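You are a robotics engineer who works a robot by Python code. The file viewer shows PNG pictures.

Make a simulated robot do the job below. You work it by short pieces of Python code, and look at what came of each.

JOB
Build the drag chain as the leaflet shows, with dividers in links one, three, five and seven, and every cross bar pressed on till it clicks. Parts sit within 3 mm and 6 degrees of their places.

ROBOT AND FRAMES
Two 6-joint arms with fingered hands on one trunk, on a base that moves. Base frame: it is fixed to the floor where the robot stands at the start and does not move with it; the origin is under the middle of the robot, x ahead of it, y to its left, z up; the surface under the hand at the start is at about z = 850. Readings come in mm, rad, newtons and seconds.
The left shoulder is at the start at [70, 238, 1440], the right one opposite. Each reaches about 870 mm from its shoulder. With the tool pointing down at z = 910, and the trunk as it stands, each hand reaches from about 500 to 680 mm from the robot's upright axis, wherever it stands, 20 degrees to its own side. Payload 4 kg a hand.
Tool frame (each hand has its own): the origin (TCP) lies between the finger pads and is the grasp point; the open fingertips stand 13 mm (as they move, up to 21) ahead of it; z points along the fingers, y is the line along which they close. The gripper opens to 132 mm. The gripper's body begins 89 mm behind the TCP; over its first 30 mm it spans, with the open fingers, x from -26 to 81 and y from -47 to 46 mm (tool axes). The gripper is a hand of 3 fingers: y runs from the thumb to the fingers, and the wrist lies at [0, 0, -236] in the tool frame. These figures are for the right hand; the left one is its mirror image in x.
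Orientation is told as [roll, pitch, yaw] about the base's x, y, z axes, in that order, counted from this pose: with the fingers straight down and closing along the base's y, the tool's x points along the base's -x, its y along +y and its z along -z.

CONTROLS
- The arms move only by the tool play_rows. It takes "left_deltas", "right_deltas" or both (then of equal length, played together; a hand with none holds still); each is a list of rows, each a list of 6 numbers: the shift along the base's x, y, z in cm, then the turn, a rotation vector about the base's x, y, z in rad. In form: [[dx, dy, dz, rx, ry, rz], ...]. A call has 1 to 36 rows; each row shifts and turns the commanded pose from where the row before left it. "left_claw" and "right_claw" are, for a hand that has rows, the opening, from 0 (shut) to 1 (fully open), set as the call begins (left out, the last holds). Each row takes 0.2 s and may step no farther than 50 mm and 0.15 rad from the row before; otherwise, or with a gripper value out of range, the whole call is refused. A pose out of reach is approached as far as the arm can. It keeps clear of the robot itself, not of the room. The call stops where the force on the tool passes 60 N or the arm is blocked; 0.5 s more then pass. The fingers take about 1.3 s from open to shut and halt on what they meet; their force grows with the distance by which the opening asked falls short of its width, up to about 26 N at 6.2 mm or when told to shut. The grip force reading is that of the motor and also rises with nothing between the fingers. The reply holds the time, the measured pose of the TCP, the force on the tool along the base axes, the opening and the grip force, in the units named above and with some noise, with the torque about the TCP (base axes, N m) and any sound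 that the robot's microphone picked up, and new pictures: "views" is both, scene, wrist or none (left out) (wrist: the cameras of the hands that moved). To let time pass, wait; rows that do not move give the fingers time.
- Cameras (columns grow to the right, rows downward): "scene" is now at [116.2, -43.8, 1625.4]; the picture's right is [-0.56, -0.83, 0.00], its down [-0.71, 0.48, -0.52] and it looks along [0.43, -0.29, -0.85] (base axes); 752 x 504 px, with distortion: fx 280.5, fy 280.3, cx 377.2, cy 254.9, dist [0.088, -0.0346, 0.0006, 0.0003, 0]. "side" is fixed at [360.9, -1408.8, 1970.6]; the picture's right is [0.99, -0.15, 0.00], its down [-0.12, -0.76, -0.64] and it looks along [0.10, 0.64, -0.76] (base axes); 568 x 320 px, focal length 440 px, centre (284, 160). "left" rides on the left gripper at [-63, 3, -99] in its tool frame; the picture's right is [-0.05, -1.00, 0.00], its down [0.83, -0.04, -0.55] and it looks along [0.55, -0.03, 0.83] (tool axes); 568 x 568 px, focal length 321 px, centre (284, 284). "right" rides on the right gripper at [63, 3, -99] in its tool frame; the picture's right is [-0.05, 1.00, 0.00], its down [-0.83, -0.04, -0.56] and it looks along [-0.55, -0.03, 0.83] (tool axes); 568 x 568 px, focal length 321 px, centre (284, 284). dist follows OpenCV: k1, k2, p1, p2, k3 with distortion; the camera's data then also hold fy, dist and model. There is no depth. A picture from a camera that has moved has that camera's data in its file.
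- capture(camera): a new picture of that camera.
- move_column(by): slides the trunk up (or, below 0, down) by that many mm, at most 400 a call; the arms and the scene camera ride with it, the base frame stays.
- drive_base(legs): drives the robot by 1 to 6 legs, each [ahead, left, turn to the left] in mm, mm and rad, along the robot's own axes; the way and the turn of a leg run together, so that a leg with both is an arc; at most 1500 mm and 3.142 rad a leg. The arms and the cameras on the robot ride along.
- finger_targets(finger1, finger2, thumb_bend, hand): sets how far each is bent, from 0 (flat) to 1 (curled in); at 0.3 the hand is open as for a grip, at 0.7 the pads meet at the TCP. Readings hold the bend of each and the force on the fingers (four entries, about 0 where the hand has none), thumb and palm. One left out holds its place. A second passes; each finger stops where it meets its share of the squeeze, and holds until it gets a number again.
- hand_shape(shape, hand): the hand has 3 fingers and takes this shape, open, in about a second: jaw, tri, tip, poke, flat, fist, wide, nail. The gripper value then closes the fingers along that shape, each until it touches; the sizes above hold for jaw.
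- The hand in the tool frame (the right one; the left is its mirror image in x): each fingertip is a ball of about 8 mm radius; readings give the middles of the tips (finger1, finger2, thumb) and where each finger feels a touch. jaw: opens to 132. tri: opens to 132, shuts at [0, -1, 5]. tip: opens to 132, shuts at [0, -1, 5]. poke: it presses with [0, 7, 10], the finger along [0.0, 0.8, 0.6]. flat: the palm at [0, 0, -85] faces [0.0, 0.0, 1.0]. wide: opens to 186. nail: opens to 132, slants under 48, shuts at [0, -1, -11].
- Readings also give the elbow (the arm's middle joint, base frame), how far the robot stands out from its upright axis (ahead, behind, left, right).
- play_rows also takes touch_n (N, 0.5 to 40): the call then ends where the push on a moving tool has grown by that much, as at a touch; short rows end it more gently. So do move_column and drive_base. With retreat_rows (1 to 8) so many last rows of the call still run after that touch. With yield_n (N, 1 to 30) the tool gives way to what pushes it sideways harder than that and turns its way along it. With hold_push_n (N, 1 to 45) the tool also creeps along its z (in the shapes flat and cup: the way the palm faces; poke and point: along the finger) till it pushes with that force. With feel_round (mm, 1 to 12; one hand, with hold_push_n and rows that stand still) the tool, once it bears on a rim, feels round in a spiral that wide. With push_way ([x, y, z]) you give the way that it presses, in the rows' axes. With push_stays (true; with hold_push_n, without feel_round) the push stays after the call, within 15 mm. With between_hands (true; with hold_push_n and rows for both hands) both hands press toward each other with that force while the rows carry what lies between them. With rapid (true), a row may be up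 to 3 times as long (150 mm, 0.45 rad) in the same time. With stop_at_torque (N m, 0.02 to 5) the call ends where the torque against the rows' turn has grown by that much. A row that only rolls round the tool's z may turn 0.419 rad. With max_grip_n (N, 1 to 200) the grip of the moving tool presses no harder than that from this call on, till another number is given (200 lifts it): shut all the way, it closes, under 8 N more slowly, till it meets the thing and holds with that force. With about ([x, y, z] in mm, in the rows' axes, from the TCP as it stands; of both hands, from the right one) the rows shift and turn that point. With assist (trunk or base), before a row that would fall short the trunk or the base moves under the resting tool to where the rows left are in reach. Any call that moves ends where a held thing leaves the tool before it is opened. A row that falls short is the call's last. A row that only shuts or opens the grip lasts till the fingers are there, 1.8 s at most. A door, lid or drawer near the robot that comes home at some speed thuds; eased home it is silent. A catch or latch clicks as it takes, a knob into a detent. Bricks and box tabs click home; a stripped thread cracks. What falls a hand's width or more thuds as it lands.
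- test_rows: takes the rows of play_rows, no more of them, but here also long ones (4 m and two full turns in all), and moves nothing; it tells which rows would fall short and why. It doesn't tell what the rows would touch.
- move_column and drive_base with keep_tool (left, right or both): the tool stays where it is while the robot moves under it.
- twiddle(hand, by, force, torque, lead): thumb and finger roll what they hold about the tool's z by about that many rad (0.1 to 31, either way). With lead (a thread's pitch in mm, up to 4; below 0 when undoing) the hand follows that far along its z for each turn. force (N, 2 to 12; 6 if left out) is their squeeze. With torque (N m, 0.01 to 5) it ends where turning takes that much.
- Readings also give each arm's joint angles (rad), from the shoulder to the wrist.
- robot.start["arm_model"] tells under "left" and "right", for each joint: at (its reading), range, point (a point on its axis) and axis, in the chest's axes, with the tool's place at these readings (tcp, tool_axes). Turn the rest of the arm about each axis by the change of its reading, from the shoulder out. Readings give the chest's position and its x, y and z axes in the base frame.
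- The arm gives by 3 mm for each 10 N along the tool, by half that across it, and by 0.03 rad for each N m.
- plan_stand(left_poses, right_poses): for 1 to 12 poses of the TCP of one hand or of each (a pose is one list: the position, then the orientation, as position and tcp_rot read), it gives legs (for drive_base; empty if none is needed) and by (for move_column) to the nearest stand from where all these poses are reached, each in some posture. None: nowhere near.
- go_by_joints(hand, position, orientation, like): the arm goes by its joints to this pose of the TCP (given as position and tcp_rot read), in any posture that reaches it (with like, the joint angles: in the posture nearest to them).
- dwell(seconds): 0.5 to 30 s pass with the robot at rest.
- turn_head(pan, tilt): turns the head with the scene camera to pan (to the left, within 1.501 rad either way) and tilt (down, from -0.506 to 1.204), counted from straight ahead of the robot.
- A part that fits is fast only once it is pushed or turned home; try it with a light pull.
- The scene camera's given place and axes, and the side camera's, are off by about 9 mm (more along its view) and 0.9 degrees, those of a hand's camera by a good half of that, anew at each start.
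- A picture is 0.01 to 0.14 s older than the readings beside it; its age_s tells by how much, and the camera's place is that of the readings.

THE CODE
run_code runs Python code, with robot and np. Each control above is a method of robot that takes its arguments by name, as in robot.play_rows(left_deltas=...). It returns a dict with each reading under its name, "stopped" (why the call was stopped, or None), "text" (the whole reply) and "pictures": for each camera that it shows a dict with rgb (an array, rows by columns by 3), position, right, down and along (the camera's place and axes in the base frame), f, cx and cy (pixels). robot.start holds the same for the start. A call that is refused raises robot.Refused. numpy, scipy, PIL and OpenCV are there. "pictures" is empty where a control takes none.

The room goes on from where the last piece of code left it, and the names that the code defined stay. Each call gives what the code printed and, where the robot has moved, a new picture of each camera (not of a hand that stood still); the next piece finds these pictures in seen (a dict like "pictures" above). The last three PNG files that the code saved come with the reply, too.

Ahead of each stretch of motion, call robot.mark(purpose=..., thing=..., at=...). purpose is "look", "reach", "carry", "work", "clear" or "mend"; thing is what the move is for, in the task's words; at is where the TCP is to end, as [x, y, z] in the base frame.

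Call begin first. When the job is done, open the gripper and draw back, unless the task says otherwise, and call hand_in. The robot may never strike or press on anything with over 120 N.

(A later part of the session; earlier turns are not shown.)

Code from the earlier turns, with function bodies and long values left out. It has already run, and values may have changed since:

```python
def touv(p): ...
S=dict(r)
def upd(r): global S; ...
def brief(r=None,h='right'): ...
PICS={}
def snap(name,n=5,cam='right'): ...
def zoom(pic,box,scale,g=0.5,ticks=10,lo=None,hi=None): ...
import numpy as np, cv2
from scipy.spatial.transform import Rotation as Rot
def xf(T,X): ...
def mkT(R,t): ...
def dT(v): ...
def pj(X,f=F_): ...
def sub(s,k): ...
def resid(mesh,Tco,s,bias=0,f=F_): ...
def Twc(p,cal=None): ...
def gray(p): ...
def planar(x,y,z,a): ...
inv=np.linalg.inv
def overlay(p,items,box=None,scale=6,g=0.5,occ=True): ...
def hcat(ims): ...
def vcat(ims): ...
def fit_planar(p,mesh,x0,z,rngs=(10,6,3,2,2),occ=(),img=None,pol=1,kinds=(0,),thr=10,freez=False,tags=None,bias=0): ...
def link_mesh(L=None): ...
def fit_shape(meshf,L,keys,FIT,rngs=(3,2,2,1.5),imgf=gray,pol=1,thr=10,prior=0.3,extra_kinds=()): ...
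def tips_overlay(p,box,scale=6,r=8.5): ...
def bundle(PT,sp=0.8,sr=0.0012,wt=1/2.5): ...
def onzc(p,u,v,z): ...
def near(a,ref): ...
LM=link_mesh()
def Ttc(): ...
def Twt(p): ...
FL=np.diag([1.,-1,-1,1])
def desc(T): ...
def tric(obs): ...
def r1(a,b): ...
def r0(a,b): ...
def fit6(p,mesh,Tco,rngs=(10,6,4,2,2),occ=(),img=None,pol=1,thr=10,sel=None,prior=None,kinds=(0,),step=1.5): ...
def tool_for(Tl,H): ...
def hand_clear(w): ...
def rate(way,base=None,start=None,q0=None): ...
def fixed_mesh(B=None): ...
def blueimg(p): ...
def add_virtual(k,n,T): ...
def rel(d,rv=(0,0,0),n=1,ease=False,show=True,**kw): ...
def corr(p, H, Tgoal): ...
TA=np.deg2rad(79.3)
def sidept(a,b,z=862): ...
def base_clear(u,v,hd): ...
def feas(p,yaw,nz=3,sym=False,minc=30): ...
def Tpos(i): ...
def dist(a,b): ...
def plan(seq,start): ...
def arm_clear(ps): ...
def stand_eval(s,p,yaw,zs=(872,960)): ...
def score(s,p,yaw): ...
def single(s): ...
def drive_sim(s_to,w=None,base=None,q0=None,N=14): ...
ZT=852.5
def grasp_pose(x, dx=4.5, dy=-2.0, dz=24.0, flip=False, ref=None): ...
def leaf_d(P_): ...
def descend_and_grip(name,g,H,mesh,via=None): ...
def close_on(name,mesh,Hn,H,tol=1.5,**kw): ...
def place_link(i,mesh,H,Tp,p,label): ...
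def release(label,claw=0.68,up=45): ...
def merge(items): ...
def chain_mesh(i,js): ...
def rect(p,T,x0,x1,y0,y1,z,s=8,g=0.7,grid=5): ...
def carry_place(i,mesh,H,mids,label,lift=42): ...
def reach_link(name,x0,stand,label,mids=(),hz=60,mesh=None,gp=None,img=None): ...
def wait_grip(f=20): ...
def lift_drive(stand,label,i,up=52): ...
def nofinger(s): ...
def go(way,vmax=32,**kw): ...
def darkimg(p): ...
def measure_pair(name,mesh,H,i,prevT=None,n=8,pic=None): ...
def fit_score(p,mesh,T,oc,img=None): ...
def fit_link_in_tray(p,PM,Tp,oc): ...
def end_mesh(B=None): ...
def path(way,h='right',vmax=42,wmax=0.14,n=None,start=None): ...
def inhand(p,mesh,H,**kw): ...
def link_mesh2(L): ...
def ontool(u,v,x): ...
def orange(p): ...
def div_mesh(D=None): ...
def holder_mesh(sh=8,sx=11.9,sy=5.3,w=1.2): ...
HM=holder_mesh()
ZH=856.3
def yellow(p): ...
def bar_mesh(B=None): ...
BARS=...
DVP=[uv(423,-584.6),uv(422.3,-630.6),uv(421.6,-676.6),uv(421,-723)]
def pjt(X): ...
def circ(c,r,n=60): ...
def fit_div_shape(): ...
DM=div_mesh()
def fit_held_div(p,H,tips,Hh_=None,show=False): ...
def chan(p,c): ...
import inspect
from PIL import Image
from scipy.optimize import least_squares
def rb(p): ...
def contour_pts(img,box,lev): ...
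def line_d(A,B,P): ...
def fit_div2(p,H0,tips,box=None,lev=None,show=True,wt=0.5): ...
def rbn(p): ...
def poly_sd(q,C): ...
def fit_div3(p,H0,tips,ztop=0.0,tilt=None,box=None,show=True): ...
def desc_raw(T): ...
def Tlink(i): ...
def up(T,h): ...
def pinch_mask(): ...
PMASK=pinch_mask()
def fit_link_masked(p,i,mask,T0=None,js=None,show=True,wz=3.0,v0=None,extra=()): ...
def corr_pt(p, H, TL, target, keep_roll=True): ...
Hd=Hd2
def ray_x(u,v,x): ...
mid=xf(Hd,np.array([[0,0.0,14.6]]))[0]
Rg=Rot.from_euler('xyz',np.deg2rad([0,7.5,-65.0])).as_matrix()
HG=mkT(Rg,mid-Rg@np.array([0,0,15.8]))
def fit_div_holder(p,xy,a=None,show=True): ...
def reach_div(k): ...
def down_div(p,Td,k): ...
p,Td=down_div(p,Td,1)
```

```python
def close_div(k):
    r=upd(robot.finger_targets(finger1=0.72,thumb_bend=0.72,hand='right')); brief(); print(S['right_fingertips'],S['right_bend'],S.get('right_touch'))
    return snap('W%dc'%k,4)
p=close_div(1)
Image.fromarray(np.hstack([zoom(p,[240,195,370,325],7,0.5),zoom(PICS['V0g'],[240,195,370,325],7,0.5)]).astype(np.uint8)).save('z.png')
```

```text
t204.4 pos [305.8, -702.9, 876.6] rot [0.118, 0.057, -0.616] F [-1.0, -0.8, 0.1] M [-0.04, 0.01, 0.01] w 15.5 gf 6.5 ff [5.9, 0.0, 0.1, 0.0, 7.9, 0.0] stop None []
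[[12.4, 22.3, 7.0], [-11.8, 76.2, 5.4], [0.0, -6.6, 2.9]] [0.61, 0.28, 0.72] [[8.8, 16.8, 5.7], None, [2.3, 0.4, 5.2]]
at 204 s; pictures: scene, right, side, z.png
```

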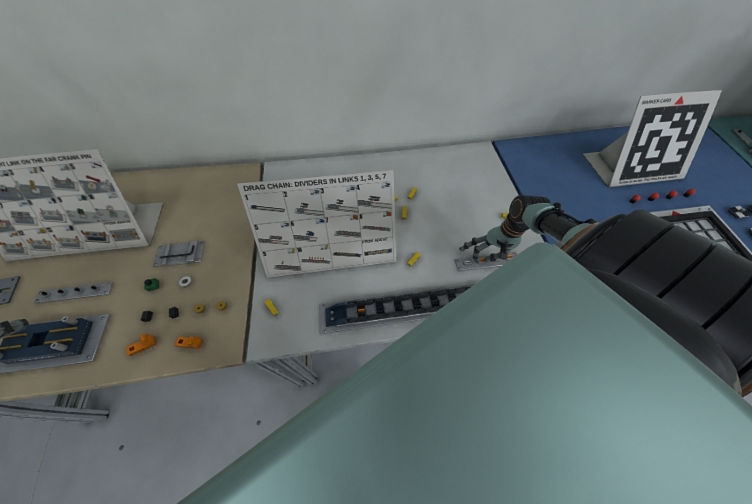

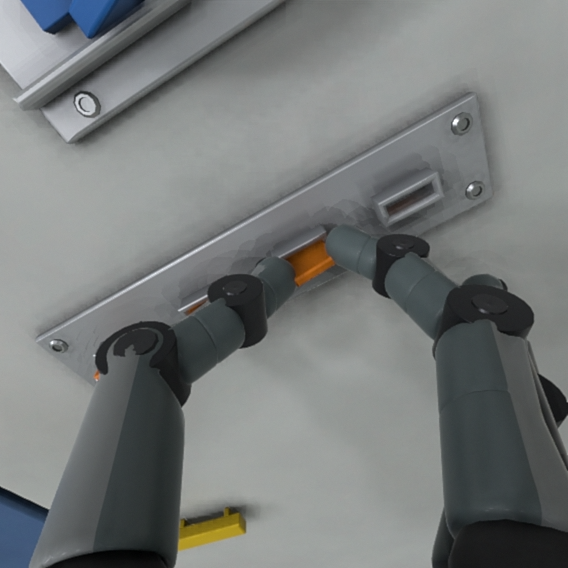

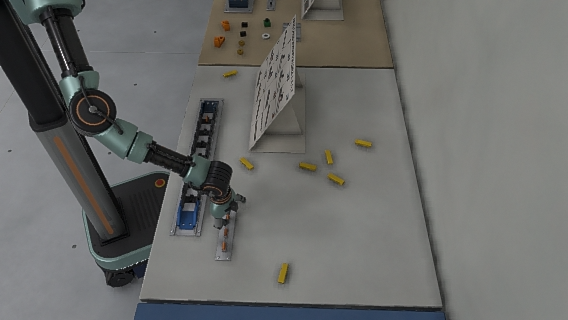

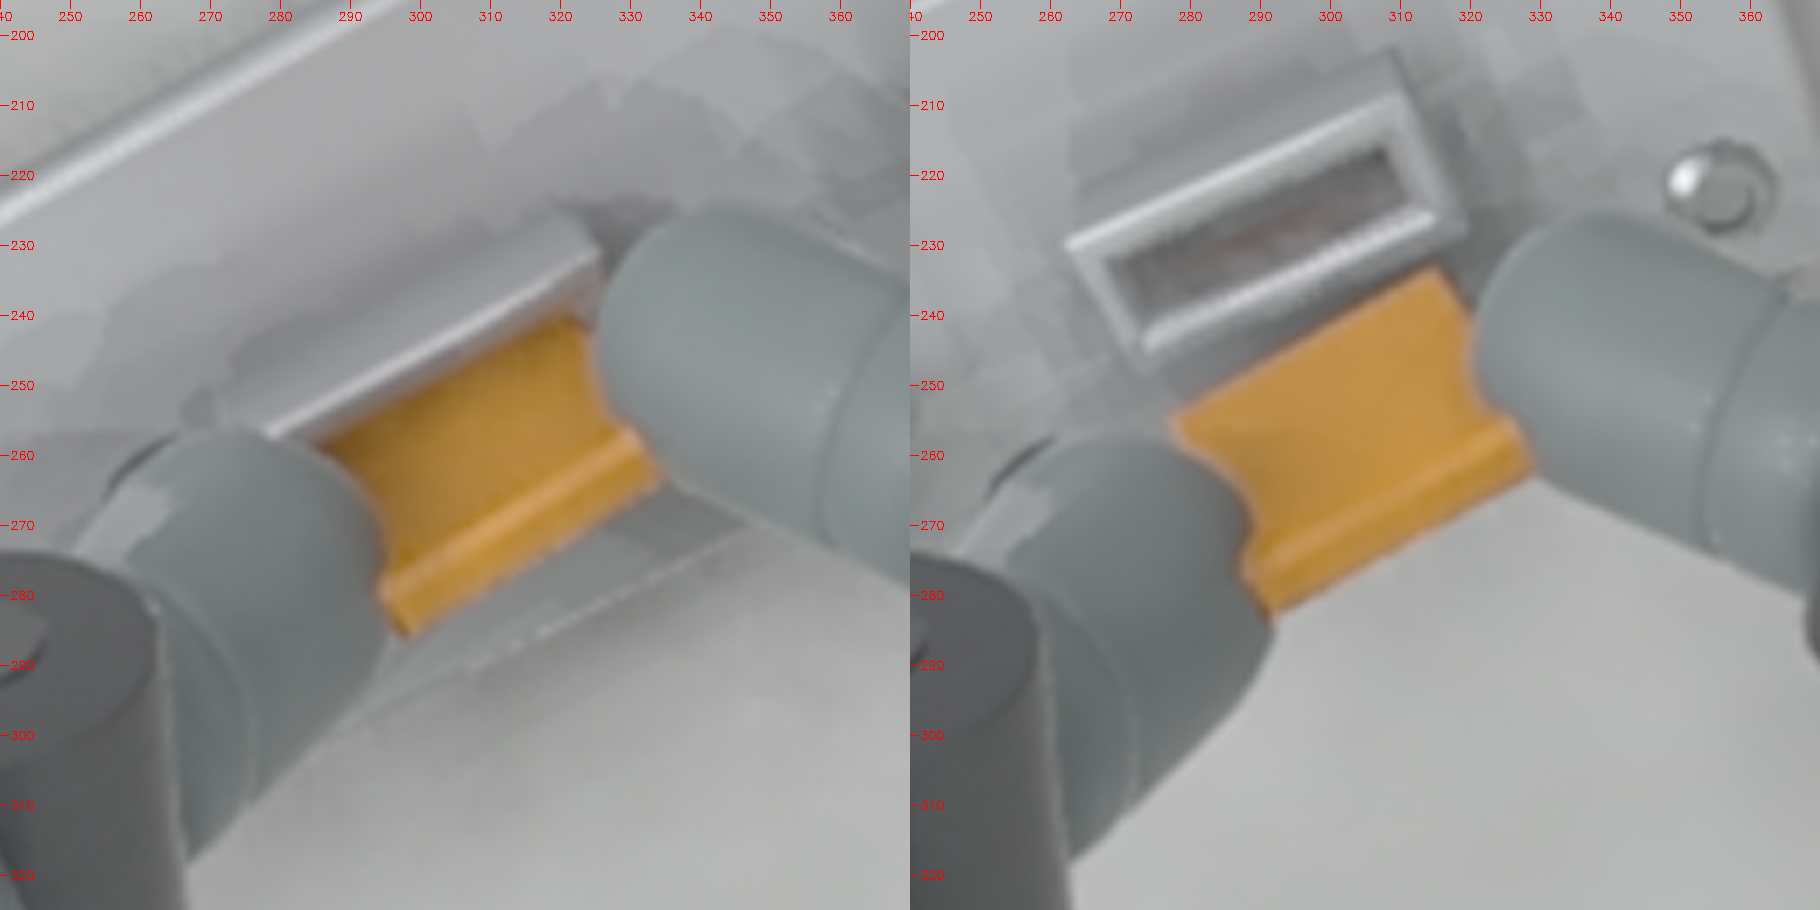

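```python
robot.mark(purpose='carry',thing='divider for link three',at=list(tool_for(Tlink(3)@planar(0,0,3,0),HG)[:3]))
rel([0,0,22],n=4,ease=True)
p=snap('W1d',6); print(S['right_fingertips'],S['right_bend'])
ims=[]
for tl in (None,10.0,13.0):
    H_,im=fit_div3(p,HG,S['right_fingertips'],ztop=-0.5,tilt=tl,box=[265,215,345,298]); ims.append(im)
Image.fromarray(np.hstack(ims).astype(np.uint8)).save('z.png')
```

```text
t205.5 pos [307.4, -701.2, 897.9] rot [0.12, 0.054, -0.616] F [1.0, 0.3, 0.3] M [-0.04, 0.0, -0.03] w 15.2 gf 6.4 ff [6.7, 0.0, 0.0, 0.1, 6.4, 0.1] stop None ["right joints allow a turn about the tool's z of: [4.189, -1.745]"]
[[12.7, 23.5, 7.0], [-11.8, 76.2, 5.4], [-0.4, -3.1, 1.8]] [0.6, 0.28, 0.72]
held [  2.48  -7.45 -20.39   3.25   9.34 -55.  ] l 8.4 med 0.16 tips [[16.6, 0.1, 16.3], [-13.2, 4.6, 16.4]]
held [  2.44  -7.37 -20.35   3.22   9.98 -55.21] l 8.4 med 0.15 tips [[16.5, 0.1, 16.5], [-13.3, 4.6, 16.3]]
held [  2.23  -6.95 -20.15   2.89  12.94 -56.74] l 8.43 med 0.15 tips [[16.1, 0.5, 17.2], [-13.7, 4.1, 15.5]]
at 206 s; pictures: scene, right, side
```

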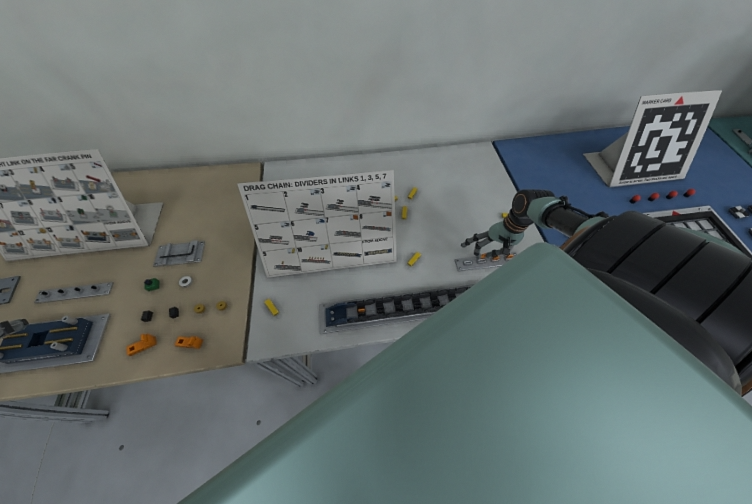

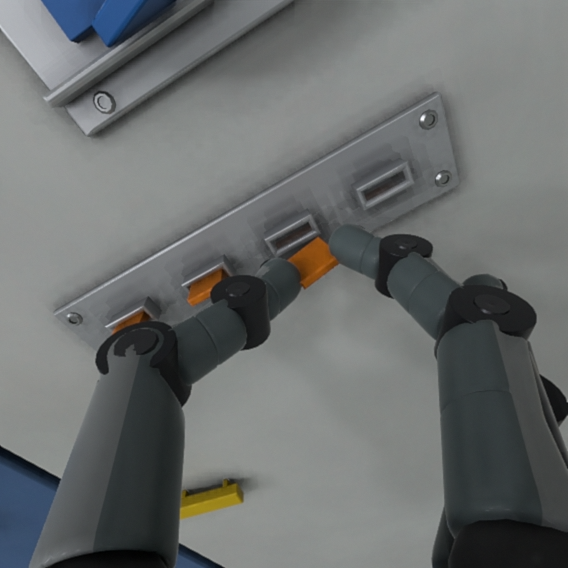

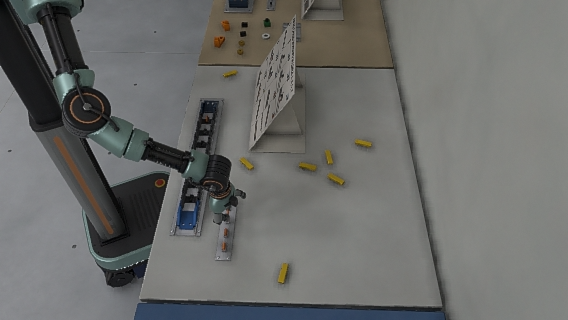

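```python
p2=snap('W1e',6)
ims=[zoom(p,[265,215,360,305],9,0.5),zoom(p2,[265,215,360,305],9,0.5)]
H_,im=fit_div3(p2,HG,S['right_fingertips'],ztop=-0.5,tilt=11,box=[265,215,360,305]); 
Image.fromarray(np.hstack([ims[0],im]).astype(np.uint8)).save('z2.png')
print(S['right_touch'])
```

```text
held [  2.44  -7.28 -20.29   3.26  10.96 -55.74] l 8.41 med 0.14 tips [[16.3, 0.3, 16.7], [-13.5, 4.4, 16.0]]
[[9.4, 19.5, 6.4], None, [1.6, 2.4, 4.1]]
at 206 s; pictures: z2.png
```

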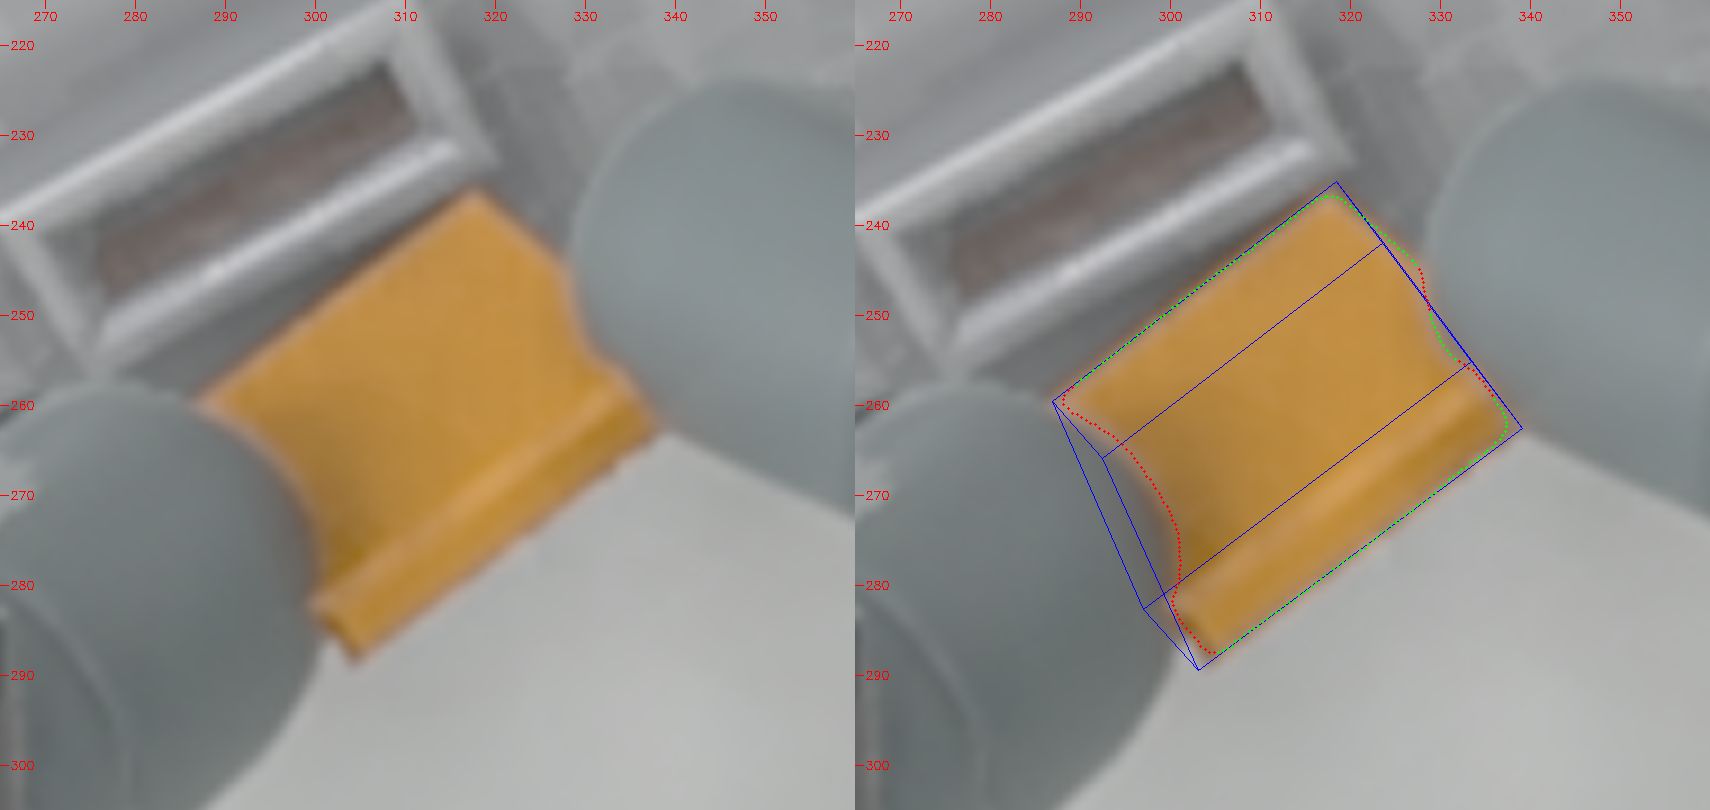

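```python
r=upd(robot.dwell(seconds=0.5)); brief(); print(S['right_fingertips'])
p3=snap('W1f',6)
H_,im=fit_div3(p3,HG,S['right_fingertips'],ztop=-0.5,tilt=11,box=[265,215,360,305]); 
Image.fromarray(np.hstack([zoom(p2,[265,215,360,305],9,0.5),zoom(p3,[265,215,360,305],9,0.5)]).astype(np.uint8)).save('z2.png')
```

```text
t206.0 pos [307.5, -701.1, 897.8] rot [0.117, 0.057, -0.614] F [-0.5, -0.9, 1.3] M [0.03, -0.03, 0.0] w 15.2 gf 6.9 ff [6.7, 0.0, 0.1, 0.1, 6.5, 0.0] stop None []
[[12.7, 23.5, 7.0], [-11.8, 76.2, 5.4], [-0.4, -3.1, 1.8]]
held [  2.44  -7.28 -20.29   3.26  10.96 -55.66] l 8.41 med 0.16 tips [[16.3, 0.3, 16.7], [-13.5, 4.4, 16.0]]
at 206 s; pictures: scene, side, z2.png
```

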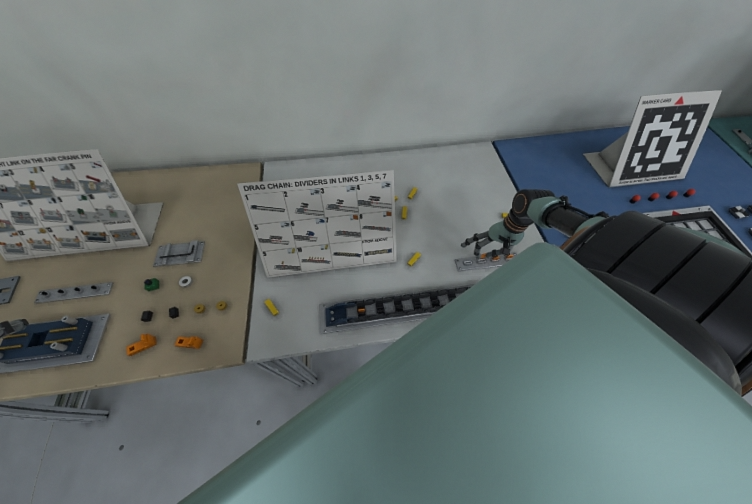

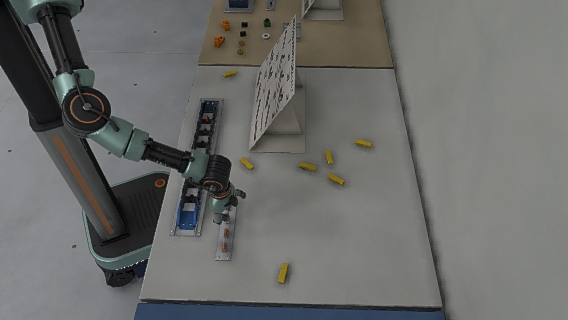

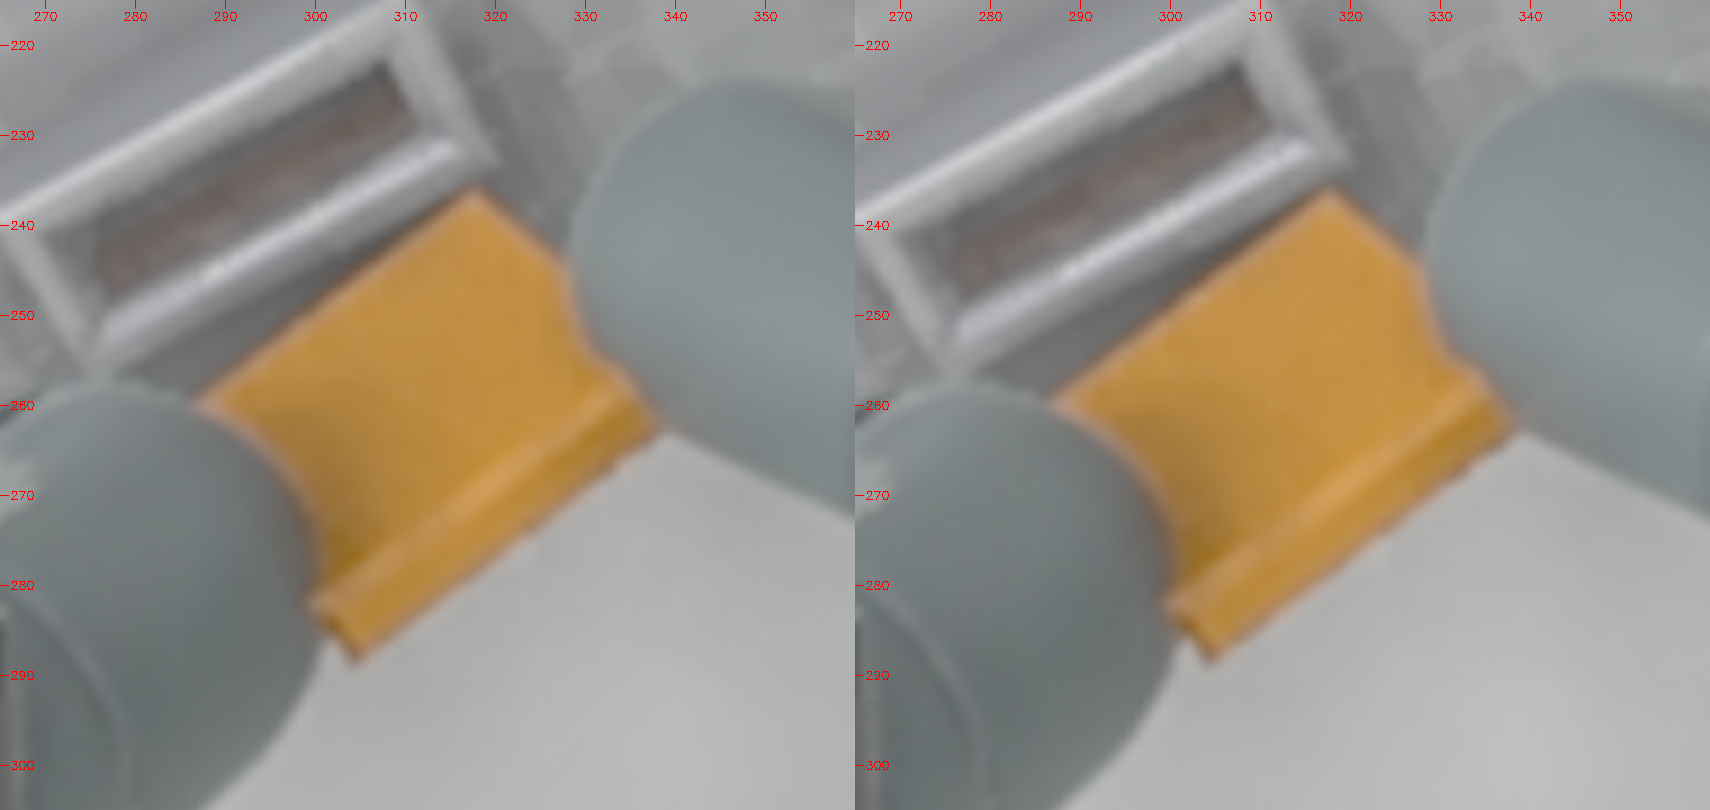

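```python
def fit_div4(p,H0,tips,ztop=None,box=(265,215,360,305),l=8.9,wz=1.5):
    a=np.array(p.get('f32',p['rgb']),np.float32); d=rb(p); t,Hh=2.05,20.2
    T0=inv(Ttc())@FL@H0; box=list(box)
    sub_=d[box[1]:box[3],box[0]:box[2]]; lev=(np.percentile(sub_,92)+np.percentile(sub_,20))/2
    C=contour_pts(d,box,lev)[::4]
    Tc=xf(inv(Ttc()),np.array([tips[0],tips[2]])); v=np.zeros(6)
    K=np.array([[sx*l,sy*t,z] for sx in (-1,1) for sy in (-1,1) for z in (0,Hh)])
    # straight, convex stretches of the outline that do not border on a finger
    qt=pj(Tc); cen=C.mean(0); tg=np.roll(C,-3,0)-np.roll(C,3,0); n=np.c_[tg[:,1],-tg[:,0]]; n/=np.linalg.norm(n,axis=1)[:,None]; n*=np.sign(((C-cen)*n).sum(1).mean())
    from scipy.ndimage import map_coordinates as mc
    o_=C+n*3.5; gr=mc(a[...,1]-a[...,0],[o_[:,1],o_[:,0]],order=1)/np.maximum(20,mc(a[...,1],[o_[:,1],o_[:,0]],order=1))
    fing=gr>0.07
    hull=cv2.convexHull(C.astype(np.float32)); dh=np.array([cv2.pointPolygonTest(hull,(float(x),float(y)),True) for x,y in C])
    free=~fing&(dh<0.5)
    for fs in (2,1,0.5,0.3):
        def f(v):
            T=T0@dT(v); L=xf(inv(T),Tc); r=poly_sd(pj(xf(T,K)),C)+0.15; H=FL@Ttc()@T
            r=np.where(free,r,np.maximum(r,0)); r=np.sign(r)*fs*np.sqrt(np.log1p((r/fs)**2))
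            ex=[(xf(H,np.array([[0,0,Hh]]))[0,2]-ztop)*wz] if ztop is not None else []
            return np.r_[r*0.5,ex,L[:,1].mean()*0.1,v*[.01,.01,.01,.5,.5,.5]]
        o=least_squares(f,v,x_scale=[1,1,1,.03,.03,.03]); v=o.x
    T=T0@dT(v); H=FL@Ttc()@T
    print('held',desc(H),'n',free.sum(),'med',(np.median(np.abs(o.fun[:len(C)][free]))/0.5).round(2),'tips',xf(inv(T),Tc).round(1).tolist(),'top',xf(H,np.array([[0,0,Hh]]))[0].round(1))
    im=zoom(p,box,9,0.5)
    for e in DM.edg*[l/8.9,1,1]:
        a_,b_=(pj(xf(T,e))-box[:2])*9; cv2.line(im,tuple(a_.round().astype(int).tolist()),tuple(b_.round().astype(int).tolist()),(0,0,255),1)
    for c,fr in zip(C,free): cv2.circle(im,tuple(((c-box[:2])*9).round().astype(int).tolist()),1,(0,255,0) if fr else (255,0,0),-1)
    return H,im
H1=H_@dT([0,0,0,0,0.1,0])
Ha,ima=fit_div4(p3,H1,S['right_fingertips'],ztop=None)
Hb,imb=fit_div4(p3,H1,S['right_fingertips'],ztop=-0.3)
Hc,imc=fit_div4(PICS['V0g'],Hd,PICS['V0g']['S']['right_fingertips'],ztop=0.5)
Image.fromarray(np.hstack([imb,imc]).astype(np.uint8)).save('z2.png')
```

```text
held [  1.86  -6.41 -20.06   2.34  18.04 -59.16] n 176 med 0.1 tips [[15.2, 1.3, 18.6], [-14.5, 3.5, 14.3]] top [  4.4 -12.2  -0.9]
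held [  2.11  -6.33 -19.45   2.01  18.47 -59.37] n 176 med 0.1 tips [[15.2, 1.0, 18.2], [-14.5, 3.1, 13.7]] top [  4.8 -12.2  -0.3]
held [  4.63  -4.14 -19.16  -0.61  13.06 -65.85] n 183 med 0.11 tips [[13.9, 0.5, 15.8], [-16.4, 1.0, 12.9]] top [ 6.7 -8.2  0.5]
at 206 s; pictures: z2.png
```

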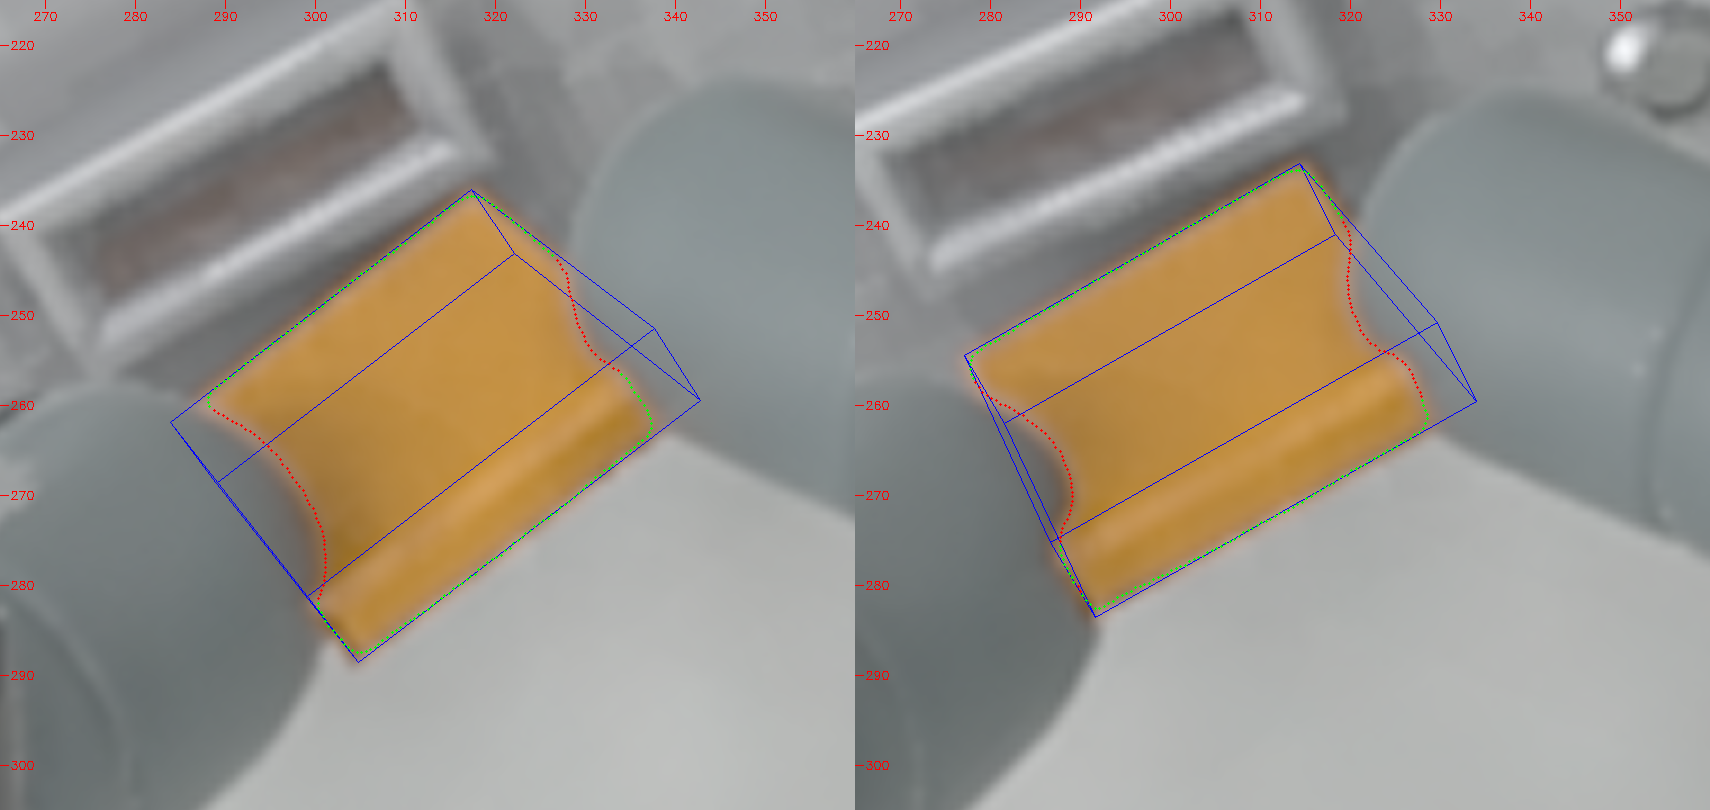

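```python
Hd=Ha.copy(); Hd[:3,3]=(Ha[:3,3]+Hb[:3,3])/2
def kn_from_px(u,v,xn): return ray_x(u,v,xn)
Image.fromarray(zoom(p3,[90,240,310,400],6,0.5).astype(np.uint8)).save('z2.png')
k1=ray_x(241,286,10)*[0,1,1]; k2=ray_x(138,344,12.5)*[0,1,1]; print(k1,k2)
def cyl_pts(c,r,h):
    a=np.linspace(0,2*np.pi,24,endpoint=False); return np.concatenate([c+np.c_[np.full(24,x),r*np.cos(a),r*np.sin(a)] for x in (-h,0,h)])
def caps_pts(A,B,r):
    d=np.random.RandomState(0).randn(200,3); d/=np.linalg.norm(d,axis=1)[:,None]; return np.concatenate([A+(B-A)*t+d*r for t in np.linspace(0,1,6)])
th=np.array(S['right_fingertips'][2])
TP=np.concatenate([cyl_pts(k1,9.4,10),cyl_pts(k2,11,12),caps_pts(th,k1,8.6),caps_pts(k1,k2,9.6)])
for mis in (0,3,5,7):
    for z in (3,5):
        Tt=planar(0,0,z,0)@dT([0,0,0,0,np.deg2rad(mis),0])@inv(Hd)@FL; X=xf(Tt,TP)
        gap=np.maximum(20.1-np.abs(X[:,1]),X[:,2]-28.5); i=gap.argmin()
        print(mis,z,gap.min().round(1),X[i].round(1),xf(Tt,np.array(S['right_fingertips'])).round(1).tolist())
```

```text
[  0.   -15.23 -15.44] [  0.   -37.47 -43.2 ]
0 3 -2.9 [-29.8  23.   24.4] [[15.3, 1.2, 21.3], [45.8, -46.4, 34.9], [-14.5, 3.4, 17.0]]
0 5 -2.1 [-28.   22.2  25. ] [[15.3, 1.2, 23.3], [45.8, -46.4, 36.9], [-14.5, 3.4, 19.0]]
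3 3 -2.5 [-28.7  23.   26. ] [[16.2, 1.2, 20.5], [47.5, -46.4, 32.5], [-13.7, 3.4, 17.8]]
3 5 -2.0 [-26.9  22.2  26.5] [[16.2, 1.2, 22.5], [47.5, -46.4, 34.5], [-13.7, 3.4, 19.8]]
5 3 -2.1 [-26.1  22.2  25.4] [[16.8, 1.2, 19.9], [48.5, -46.4, 30.8], [-13.2, 3.4, 18.3]]
5 5 -1.1 [-26.1  22.2  27.4] [[16.8, 1.2, 21.9], [48.5, -46.4, 32.8], [-13.2, 3.4, 20.3]]
7 3 -2.1 [-25.3  22.2  26.3] [[17.4, 1.2, 19.4], [49.4, -46.4, 29.1], [-12.6, 3.4, 18.7]]
7 5 -1.1 [-23.4  21.2  27.2] [[17.4, 1.2, 21.4], [49.4, -46.4, 31.1], [-12.6, 3.4, 20.7]]
at 206 s; pictures: z2.png
```

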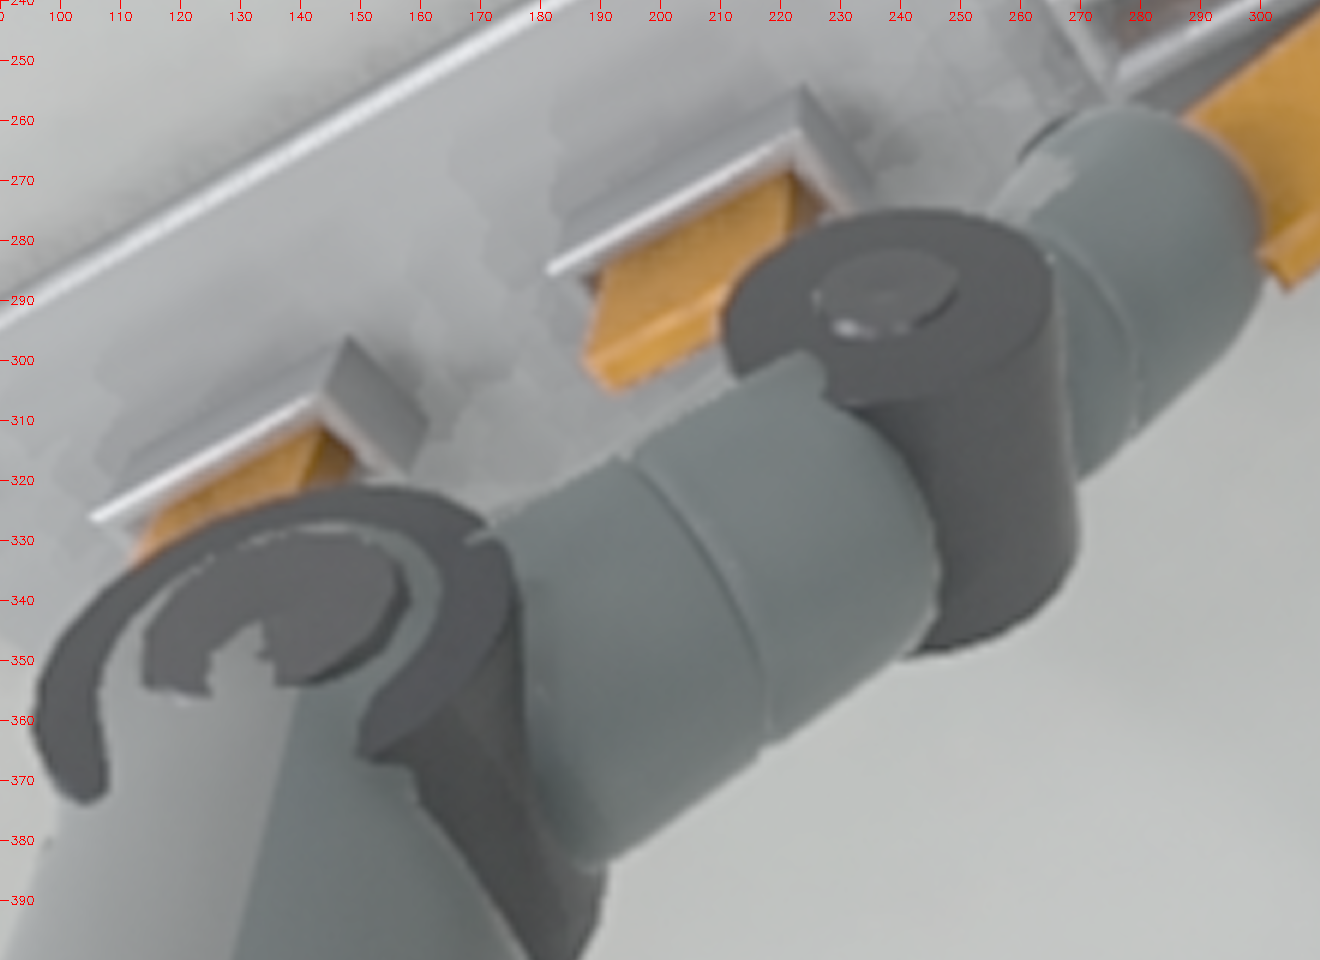

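```python
def div_goal(i,z,mis=0,yw=0): return Tlink(i)@planar(0,0,z,np.deg2rad(yw))@dT([0,0,0,0,np.deg2rad(mis),0])
for yw in (-3,0,3):
    X=xf(inv(Tlink(3))@div_goal(3,5.5,4,yw)@inv(Hd)@FL,TP); gap=np.maximum(20.1-np.abs(X[:,1]),X[:,2]-28.5); print(yw,gap.min().round(1))
def carry_div(i,mis,yw):
    g=tool_for(div_goal(i,3,mis,yw),Hd); gh=g+[0,0,24,0,0,0]
    p0=np.r_[S['right_position'],S['right_tcp_rot']]; dv=gh[:2]-p0[:2]; dv/=np.linalg.norm(dv)
    way=[np.r_[p0[:2]+dv*22,917,p0[3:]*0.9+gh[3:]*0.1],np.r_[gh[:2]-dv*25,917,gh[3:]],gh]
    print(g.round(3),rate(way))
    go(way,vmax=28,check=True)
def look_div(i,name,ztop,mask=None,box=(265,215,360,305)):
    p=snap(name,6)
    H,im=fit_div4(p,Hd,S['right_fingertips'],ztop=ztop,box=box)
    TL=fit_link_masked(p,i,PMASK if mask is None else mask,wz=0.7)
    print('divider in link',desc(inv(TL)@Twt(p)@FL@H))
    Image.fromarray(np.hstack([overlay(p,[(LM,TL)],box=[240,195,360,305],scale=8)[:810],im[:810]]).astype(np.uint8)).save('z.png')
    return p,H,TL
PMASK=cv2.dilate(pinch_mask().astype(np.uint8),np.ones((3,3),np.uint8))>0
m=PMASK.astype(np.uint8); cv2.fillPoly(m,[np.array([(282,258),(318,230),(345,262),(303,294),(270,325)])],1); PMASK=m>0
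carry_div(3,4,2)
p,H2,TL=look_div(3,'W1g',-0.6)
```

```text
-3 -2.1
0 -1.1
3 -0.7
[ 243.06 -386.52  876.21    0.23    0.09   -0.67] {'n': 10, 'err': 0.1, 'q1': -0.48, 'q2': (0.4, 1.0), 'q4': (1.05, 1.85), 'q6': -1.25, 'q7': (-1.23, -0.51), 'arm': 241, 'hand': 96}
t208.8 pos [261.8, -458.6, 917.6] rot [0.231, 0.09, -0.672] F [0.0, 0.6, 0.2] M [-0.02, -0.01, 0.01] w 7.1 gf 0.0 ff [0.0, 0.1, 0.0, 0.0, 0.1, 0.0] stop stopped in row 12 (right hand): the held thing left the tool; the commanded pose is now the measured one ["right joints allow a turn about the tool's z of: [3.491, -2.443]", 'stopped in row 12 (right hand): the held thing left the tool; the commanded pose is now the measured one']
Traceback (most recent call last):
  File "code108", line 19, in <module>
    carry_div(3,4,2)
    ~~~~~~~~~^^^^^^^
  File "code108", line 9, in carry_div
    go(way,vmax=28,check=True)
    ~~^^^^^^^^^^^^^^^^^^^^^^^^
  File "code57", line 10, in go
    if r['stopped'] and not kw.get('touch_n'): raise RuntimeError(r['stopped'])
                                               ^^^^^^^^^^^^^^^^^^^^^^^^^^^^^^^^
RuntimeError: stopped in row 12 (right hand): the held thing left the tool; the commanded pose is now the measured one
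at 209 s; pictures: scene, right, side
```

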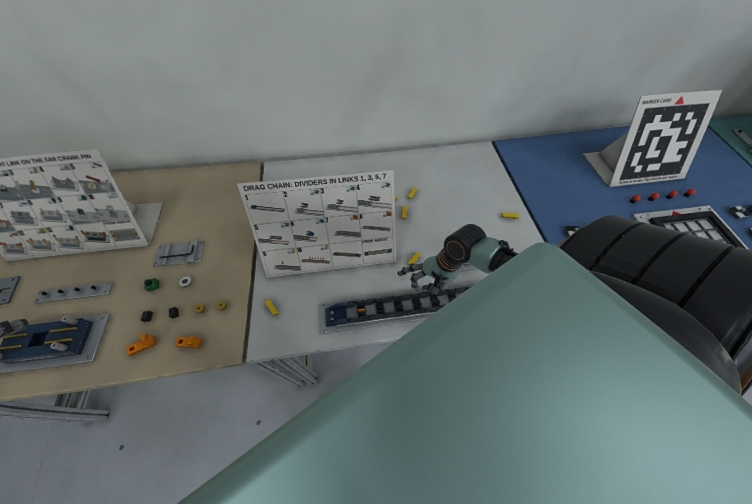

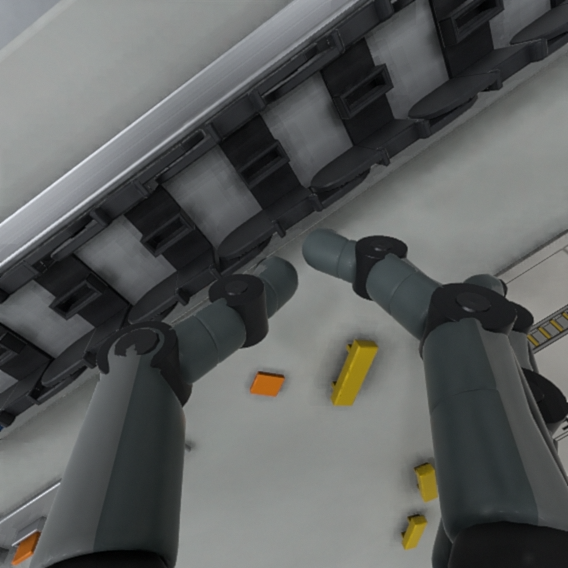

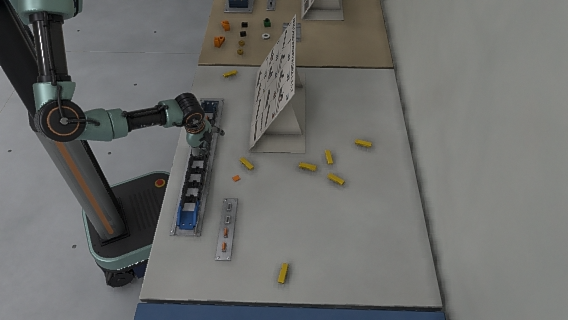

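```python
p=snap('F1',8)
print(S['text'][-900:])
Image.fromarray(np.hstack([zoom(p,[235,355,300,415],14,0.6),zoom(p,[320,335,385,410],11.2,0.6)[:840]]).astype(np.uint8)).save('z.png')
def fit_flat(p,x0,z=ZT,dims=(8.9,10.1,4.1),free=False,show=True,box=None):
    d=rb(p); Tcw=inv(Twc(p)); v=np.r_[x0,dims]
    def q_(v): return pj(xf(Tcw@planar(v[0],v[1],z,v[2]),np.array([[sx*v[3],sy*v[4],h] for sx in (-1,1) for sy in (-1,1) for h in (0,v[5])])))
    q=q_(v); box=box or [int(q[:,0].min()-14),int(q[:,1].min()-14),int(q[:,0].max()+14),int(q[:,1].max()+14)]
    sub_=d[box[1]:box[3],box[0]:box[2]]; C=contour_pts(d,box,(np.percentile(sub_,93)+np.percentile(sub_,20))*0.45)[::4]
    for fs in (3,1,0.4):
        o=least_squares(lambda v: np.r_[poly_sd(q_(v),C)+0.1,(v[3:]-dims)*(np.array([.01,.01,3]) if free else 100)],v,loss='soft_l1',f_scale=fs,x_scale=[1,1,.03,1,1,1]); v=o.x
    if show: print('flat',v.round(2),'deg',np.rad2deg(v[2]).round(1),np.median(np.abs(o.fun)).round(2))
    return v
c=onzc(p,268,384,ZT+3); print(c,touv(c[:2]) if True else '')
for a in (0,0.4,0.8): vF=fit_flat(p,[c[0],c[1],a],free=True)
print(BARS)
```

```text
right_tcp_rot: [0.231, 0.09, -0.672]
right_force: [0.0, 0.6, 0.2]
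right_moment: [-0.02, -0.01, 0.01]
right_grip_width: 7.1
right_gripper_force: 0.0
right_shape: fingers
right_bend: [0.67, 0.28, 0.72]
right_finger forces: [0.0, 0.1, 0.0, 0.0, 0.1, 0.0]
right_fingertips: [[12.1, 13.4, 4.7], [-11.8, 76.2, 5.4], [-0.4, -6.2, 3.7]]
right_joint angles: [-0.468, 0.698, 0.0, 1.813, 0.838, -1.131, -0.518]
right_elbow: [-33.1, -623.5, 1259.6]
right joints allow a turn about the tool's z of: [3.491, -2.443]
trunk travel left (down, up): [-936.0, 4.0]
robot x, y, heading: [-143.7, -189.7, 0.279]
stands out: [552.0, 261.0, 578.0, 517.0]
chest position: [-140.9, -192.3, 1490.4]
chest axes: [[0.9616, 0.2745, -0.0014], [-0.2745, 0.9616, 0.0009], [0.0016, -0.0004, 1.0]]
head pan, tilt: [-0.599, 1.021]
stopped in row 12 (right hand): the held thing left the tool; the commanded pose is now the measured one
[ 345.77 -536.46  855.5 ] [ 432.86 -469.03]
flat [ 346.13 -538.1     0.44    9.89    7.94    3.92] deg 25.0 0.06
flat [ 346.12 -538.1     0.44    9.88    7.94    3.91] deg 25.0 0.06
flat [ 346.12 -538.1     0.44    9.88    7.94    3.91] deg 25.0 0.06
{'b1': (384, -489, 0.55), 'b2': (579.7, -534, 1.135), 'b3': (658.5, -503.4, -0.03), 'b4': (658, -596.8, 0.79), 'b5': (788, -460, 1.11), 'b6': (443, -887.5, -0.41), 'b7': (369, -18, 1.95)}
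at 209 s; pictures: z.png
```

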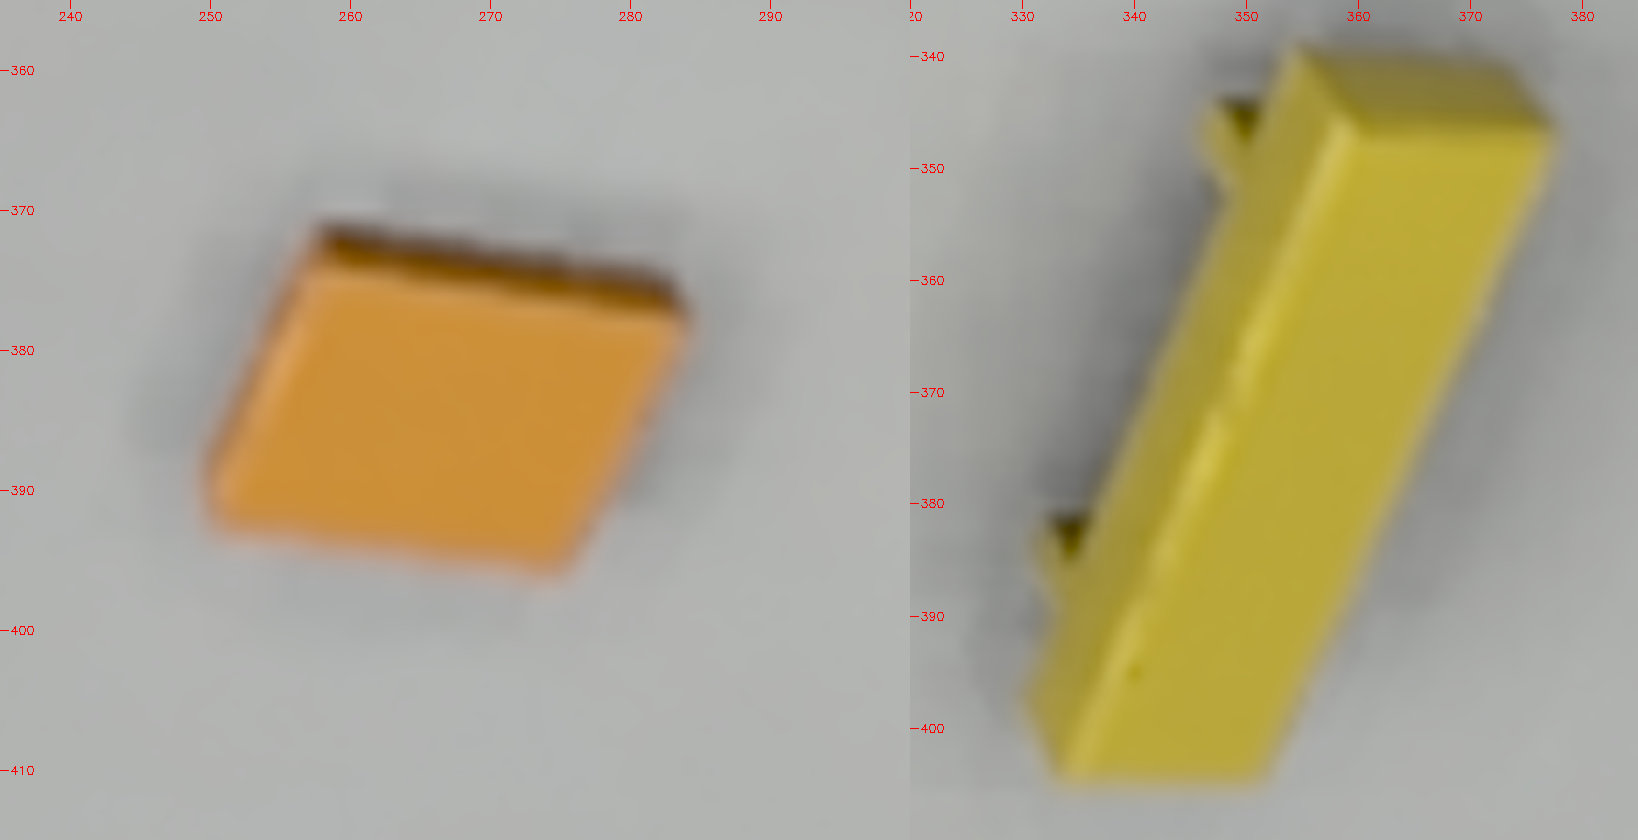

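```python
print(HM.edg.reshape(-1,3).min(0),HM.edg.reshape(-1,3).max(0))
q=PICS['W1a']
Th=planar(DVP[0][0],DVP[0][1],ZH,TA)
for nm,px,z in [('corner near',(454,85),ZH),('corner far',(473,180),ZH),('screw near',(443,112),ZH+1.5),('screw far',(457,174),ZH+1.5),('near edge',(250,203),ZH),('far edge',(330,255),ZH),('tray corner',(95,129),855.7),('tray edge',(280,3),855.7)]:
    print(nm,xf(inv(Th),np.array([onzc(q,*px,z)]))[0].round(1))
Image.fromarray(zoom(q,[300,70,490,260],7,0.7).astype(np.uint8)).save('z.png')
p0=np.r_[S['right_position'],S['right_tcp_rot']]
way=[[346,-538,922,0,0,np.deg2rad(25)]]
print(rate(way)); print(robot.test_rows(right_deltas=path(way)[0])['text'])
```

```text
[-11.9  -5.3   0. ] [11.9  5.3  8. ]
corner near [34.1 21.5  0. ]
corner far [ 34.2 -20.8   0. ]
screw near [27.1 14.6  1.5]
screw far [ 27.1 -13.5   1.5]
near edge [-60.3  21.    0. ]
far edge [-39.4 -21.2   0. ]
tray corner [-96.6  74.5  -0.6]
tray edge [-16.   74.9  -0.6]
{'n': 10, 'err': 0.3, 'q1': -0.45, 'q2': (0.65, 0.69), 'q4': (1.49, 1.79), 'q6': -1.41, 'q7': (-1.78, -0.54), 'arm': 168, 'hand': 63}
every row is in reach
right fingertips at the last pose, as now bent (base frame): [[328.0, -530.0, 917.0], [323.0, -463.0, 917.0], [347.0, -543.0, 919.0]]
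at 209 s; pictures: scene, side, z.png
```

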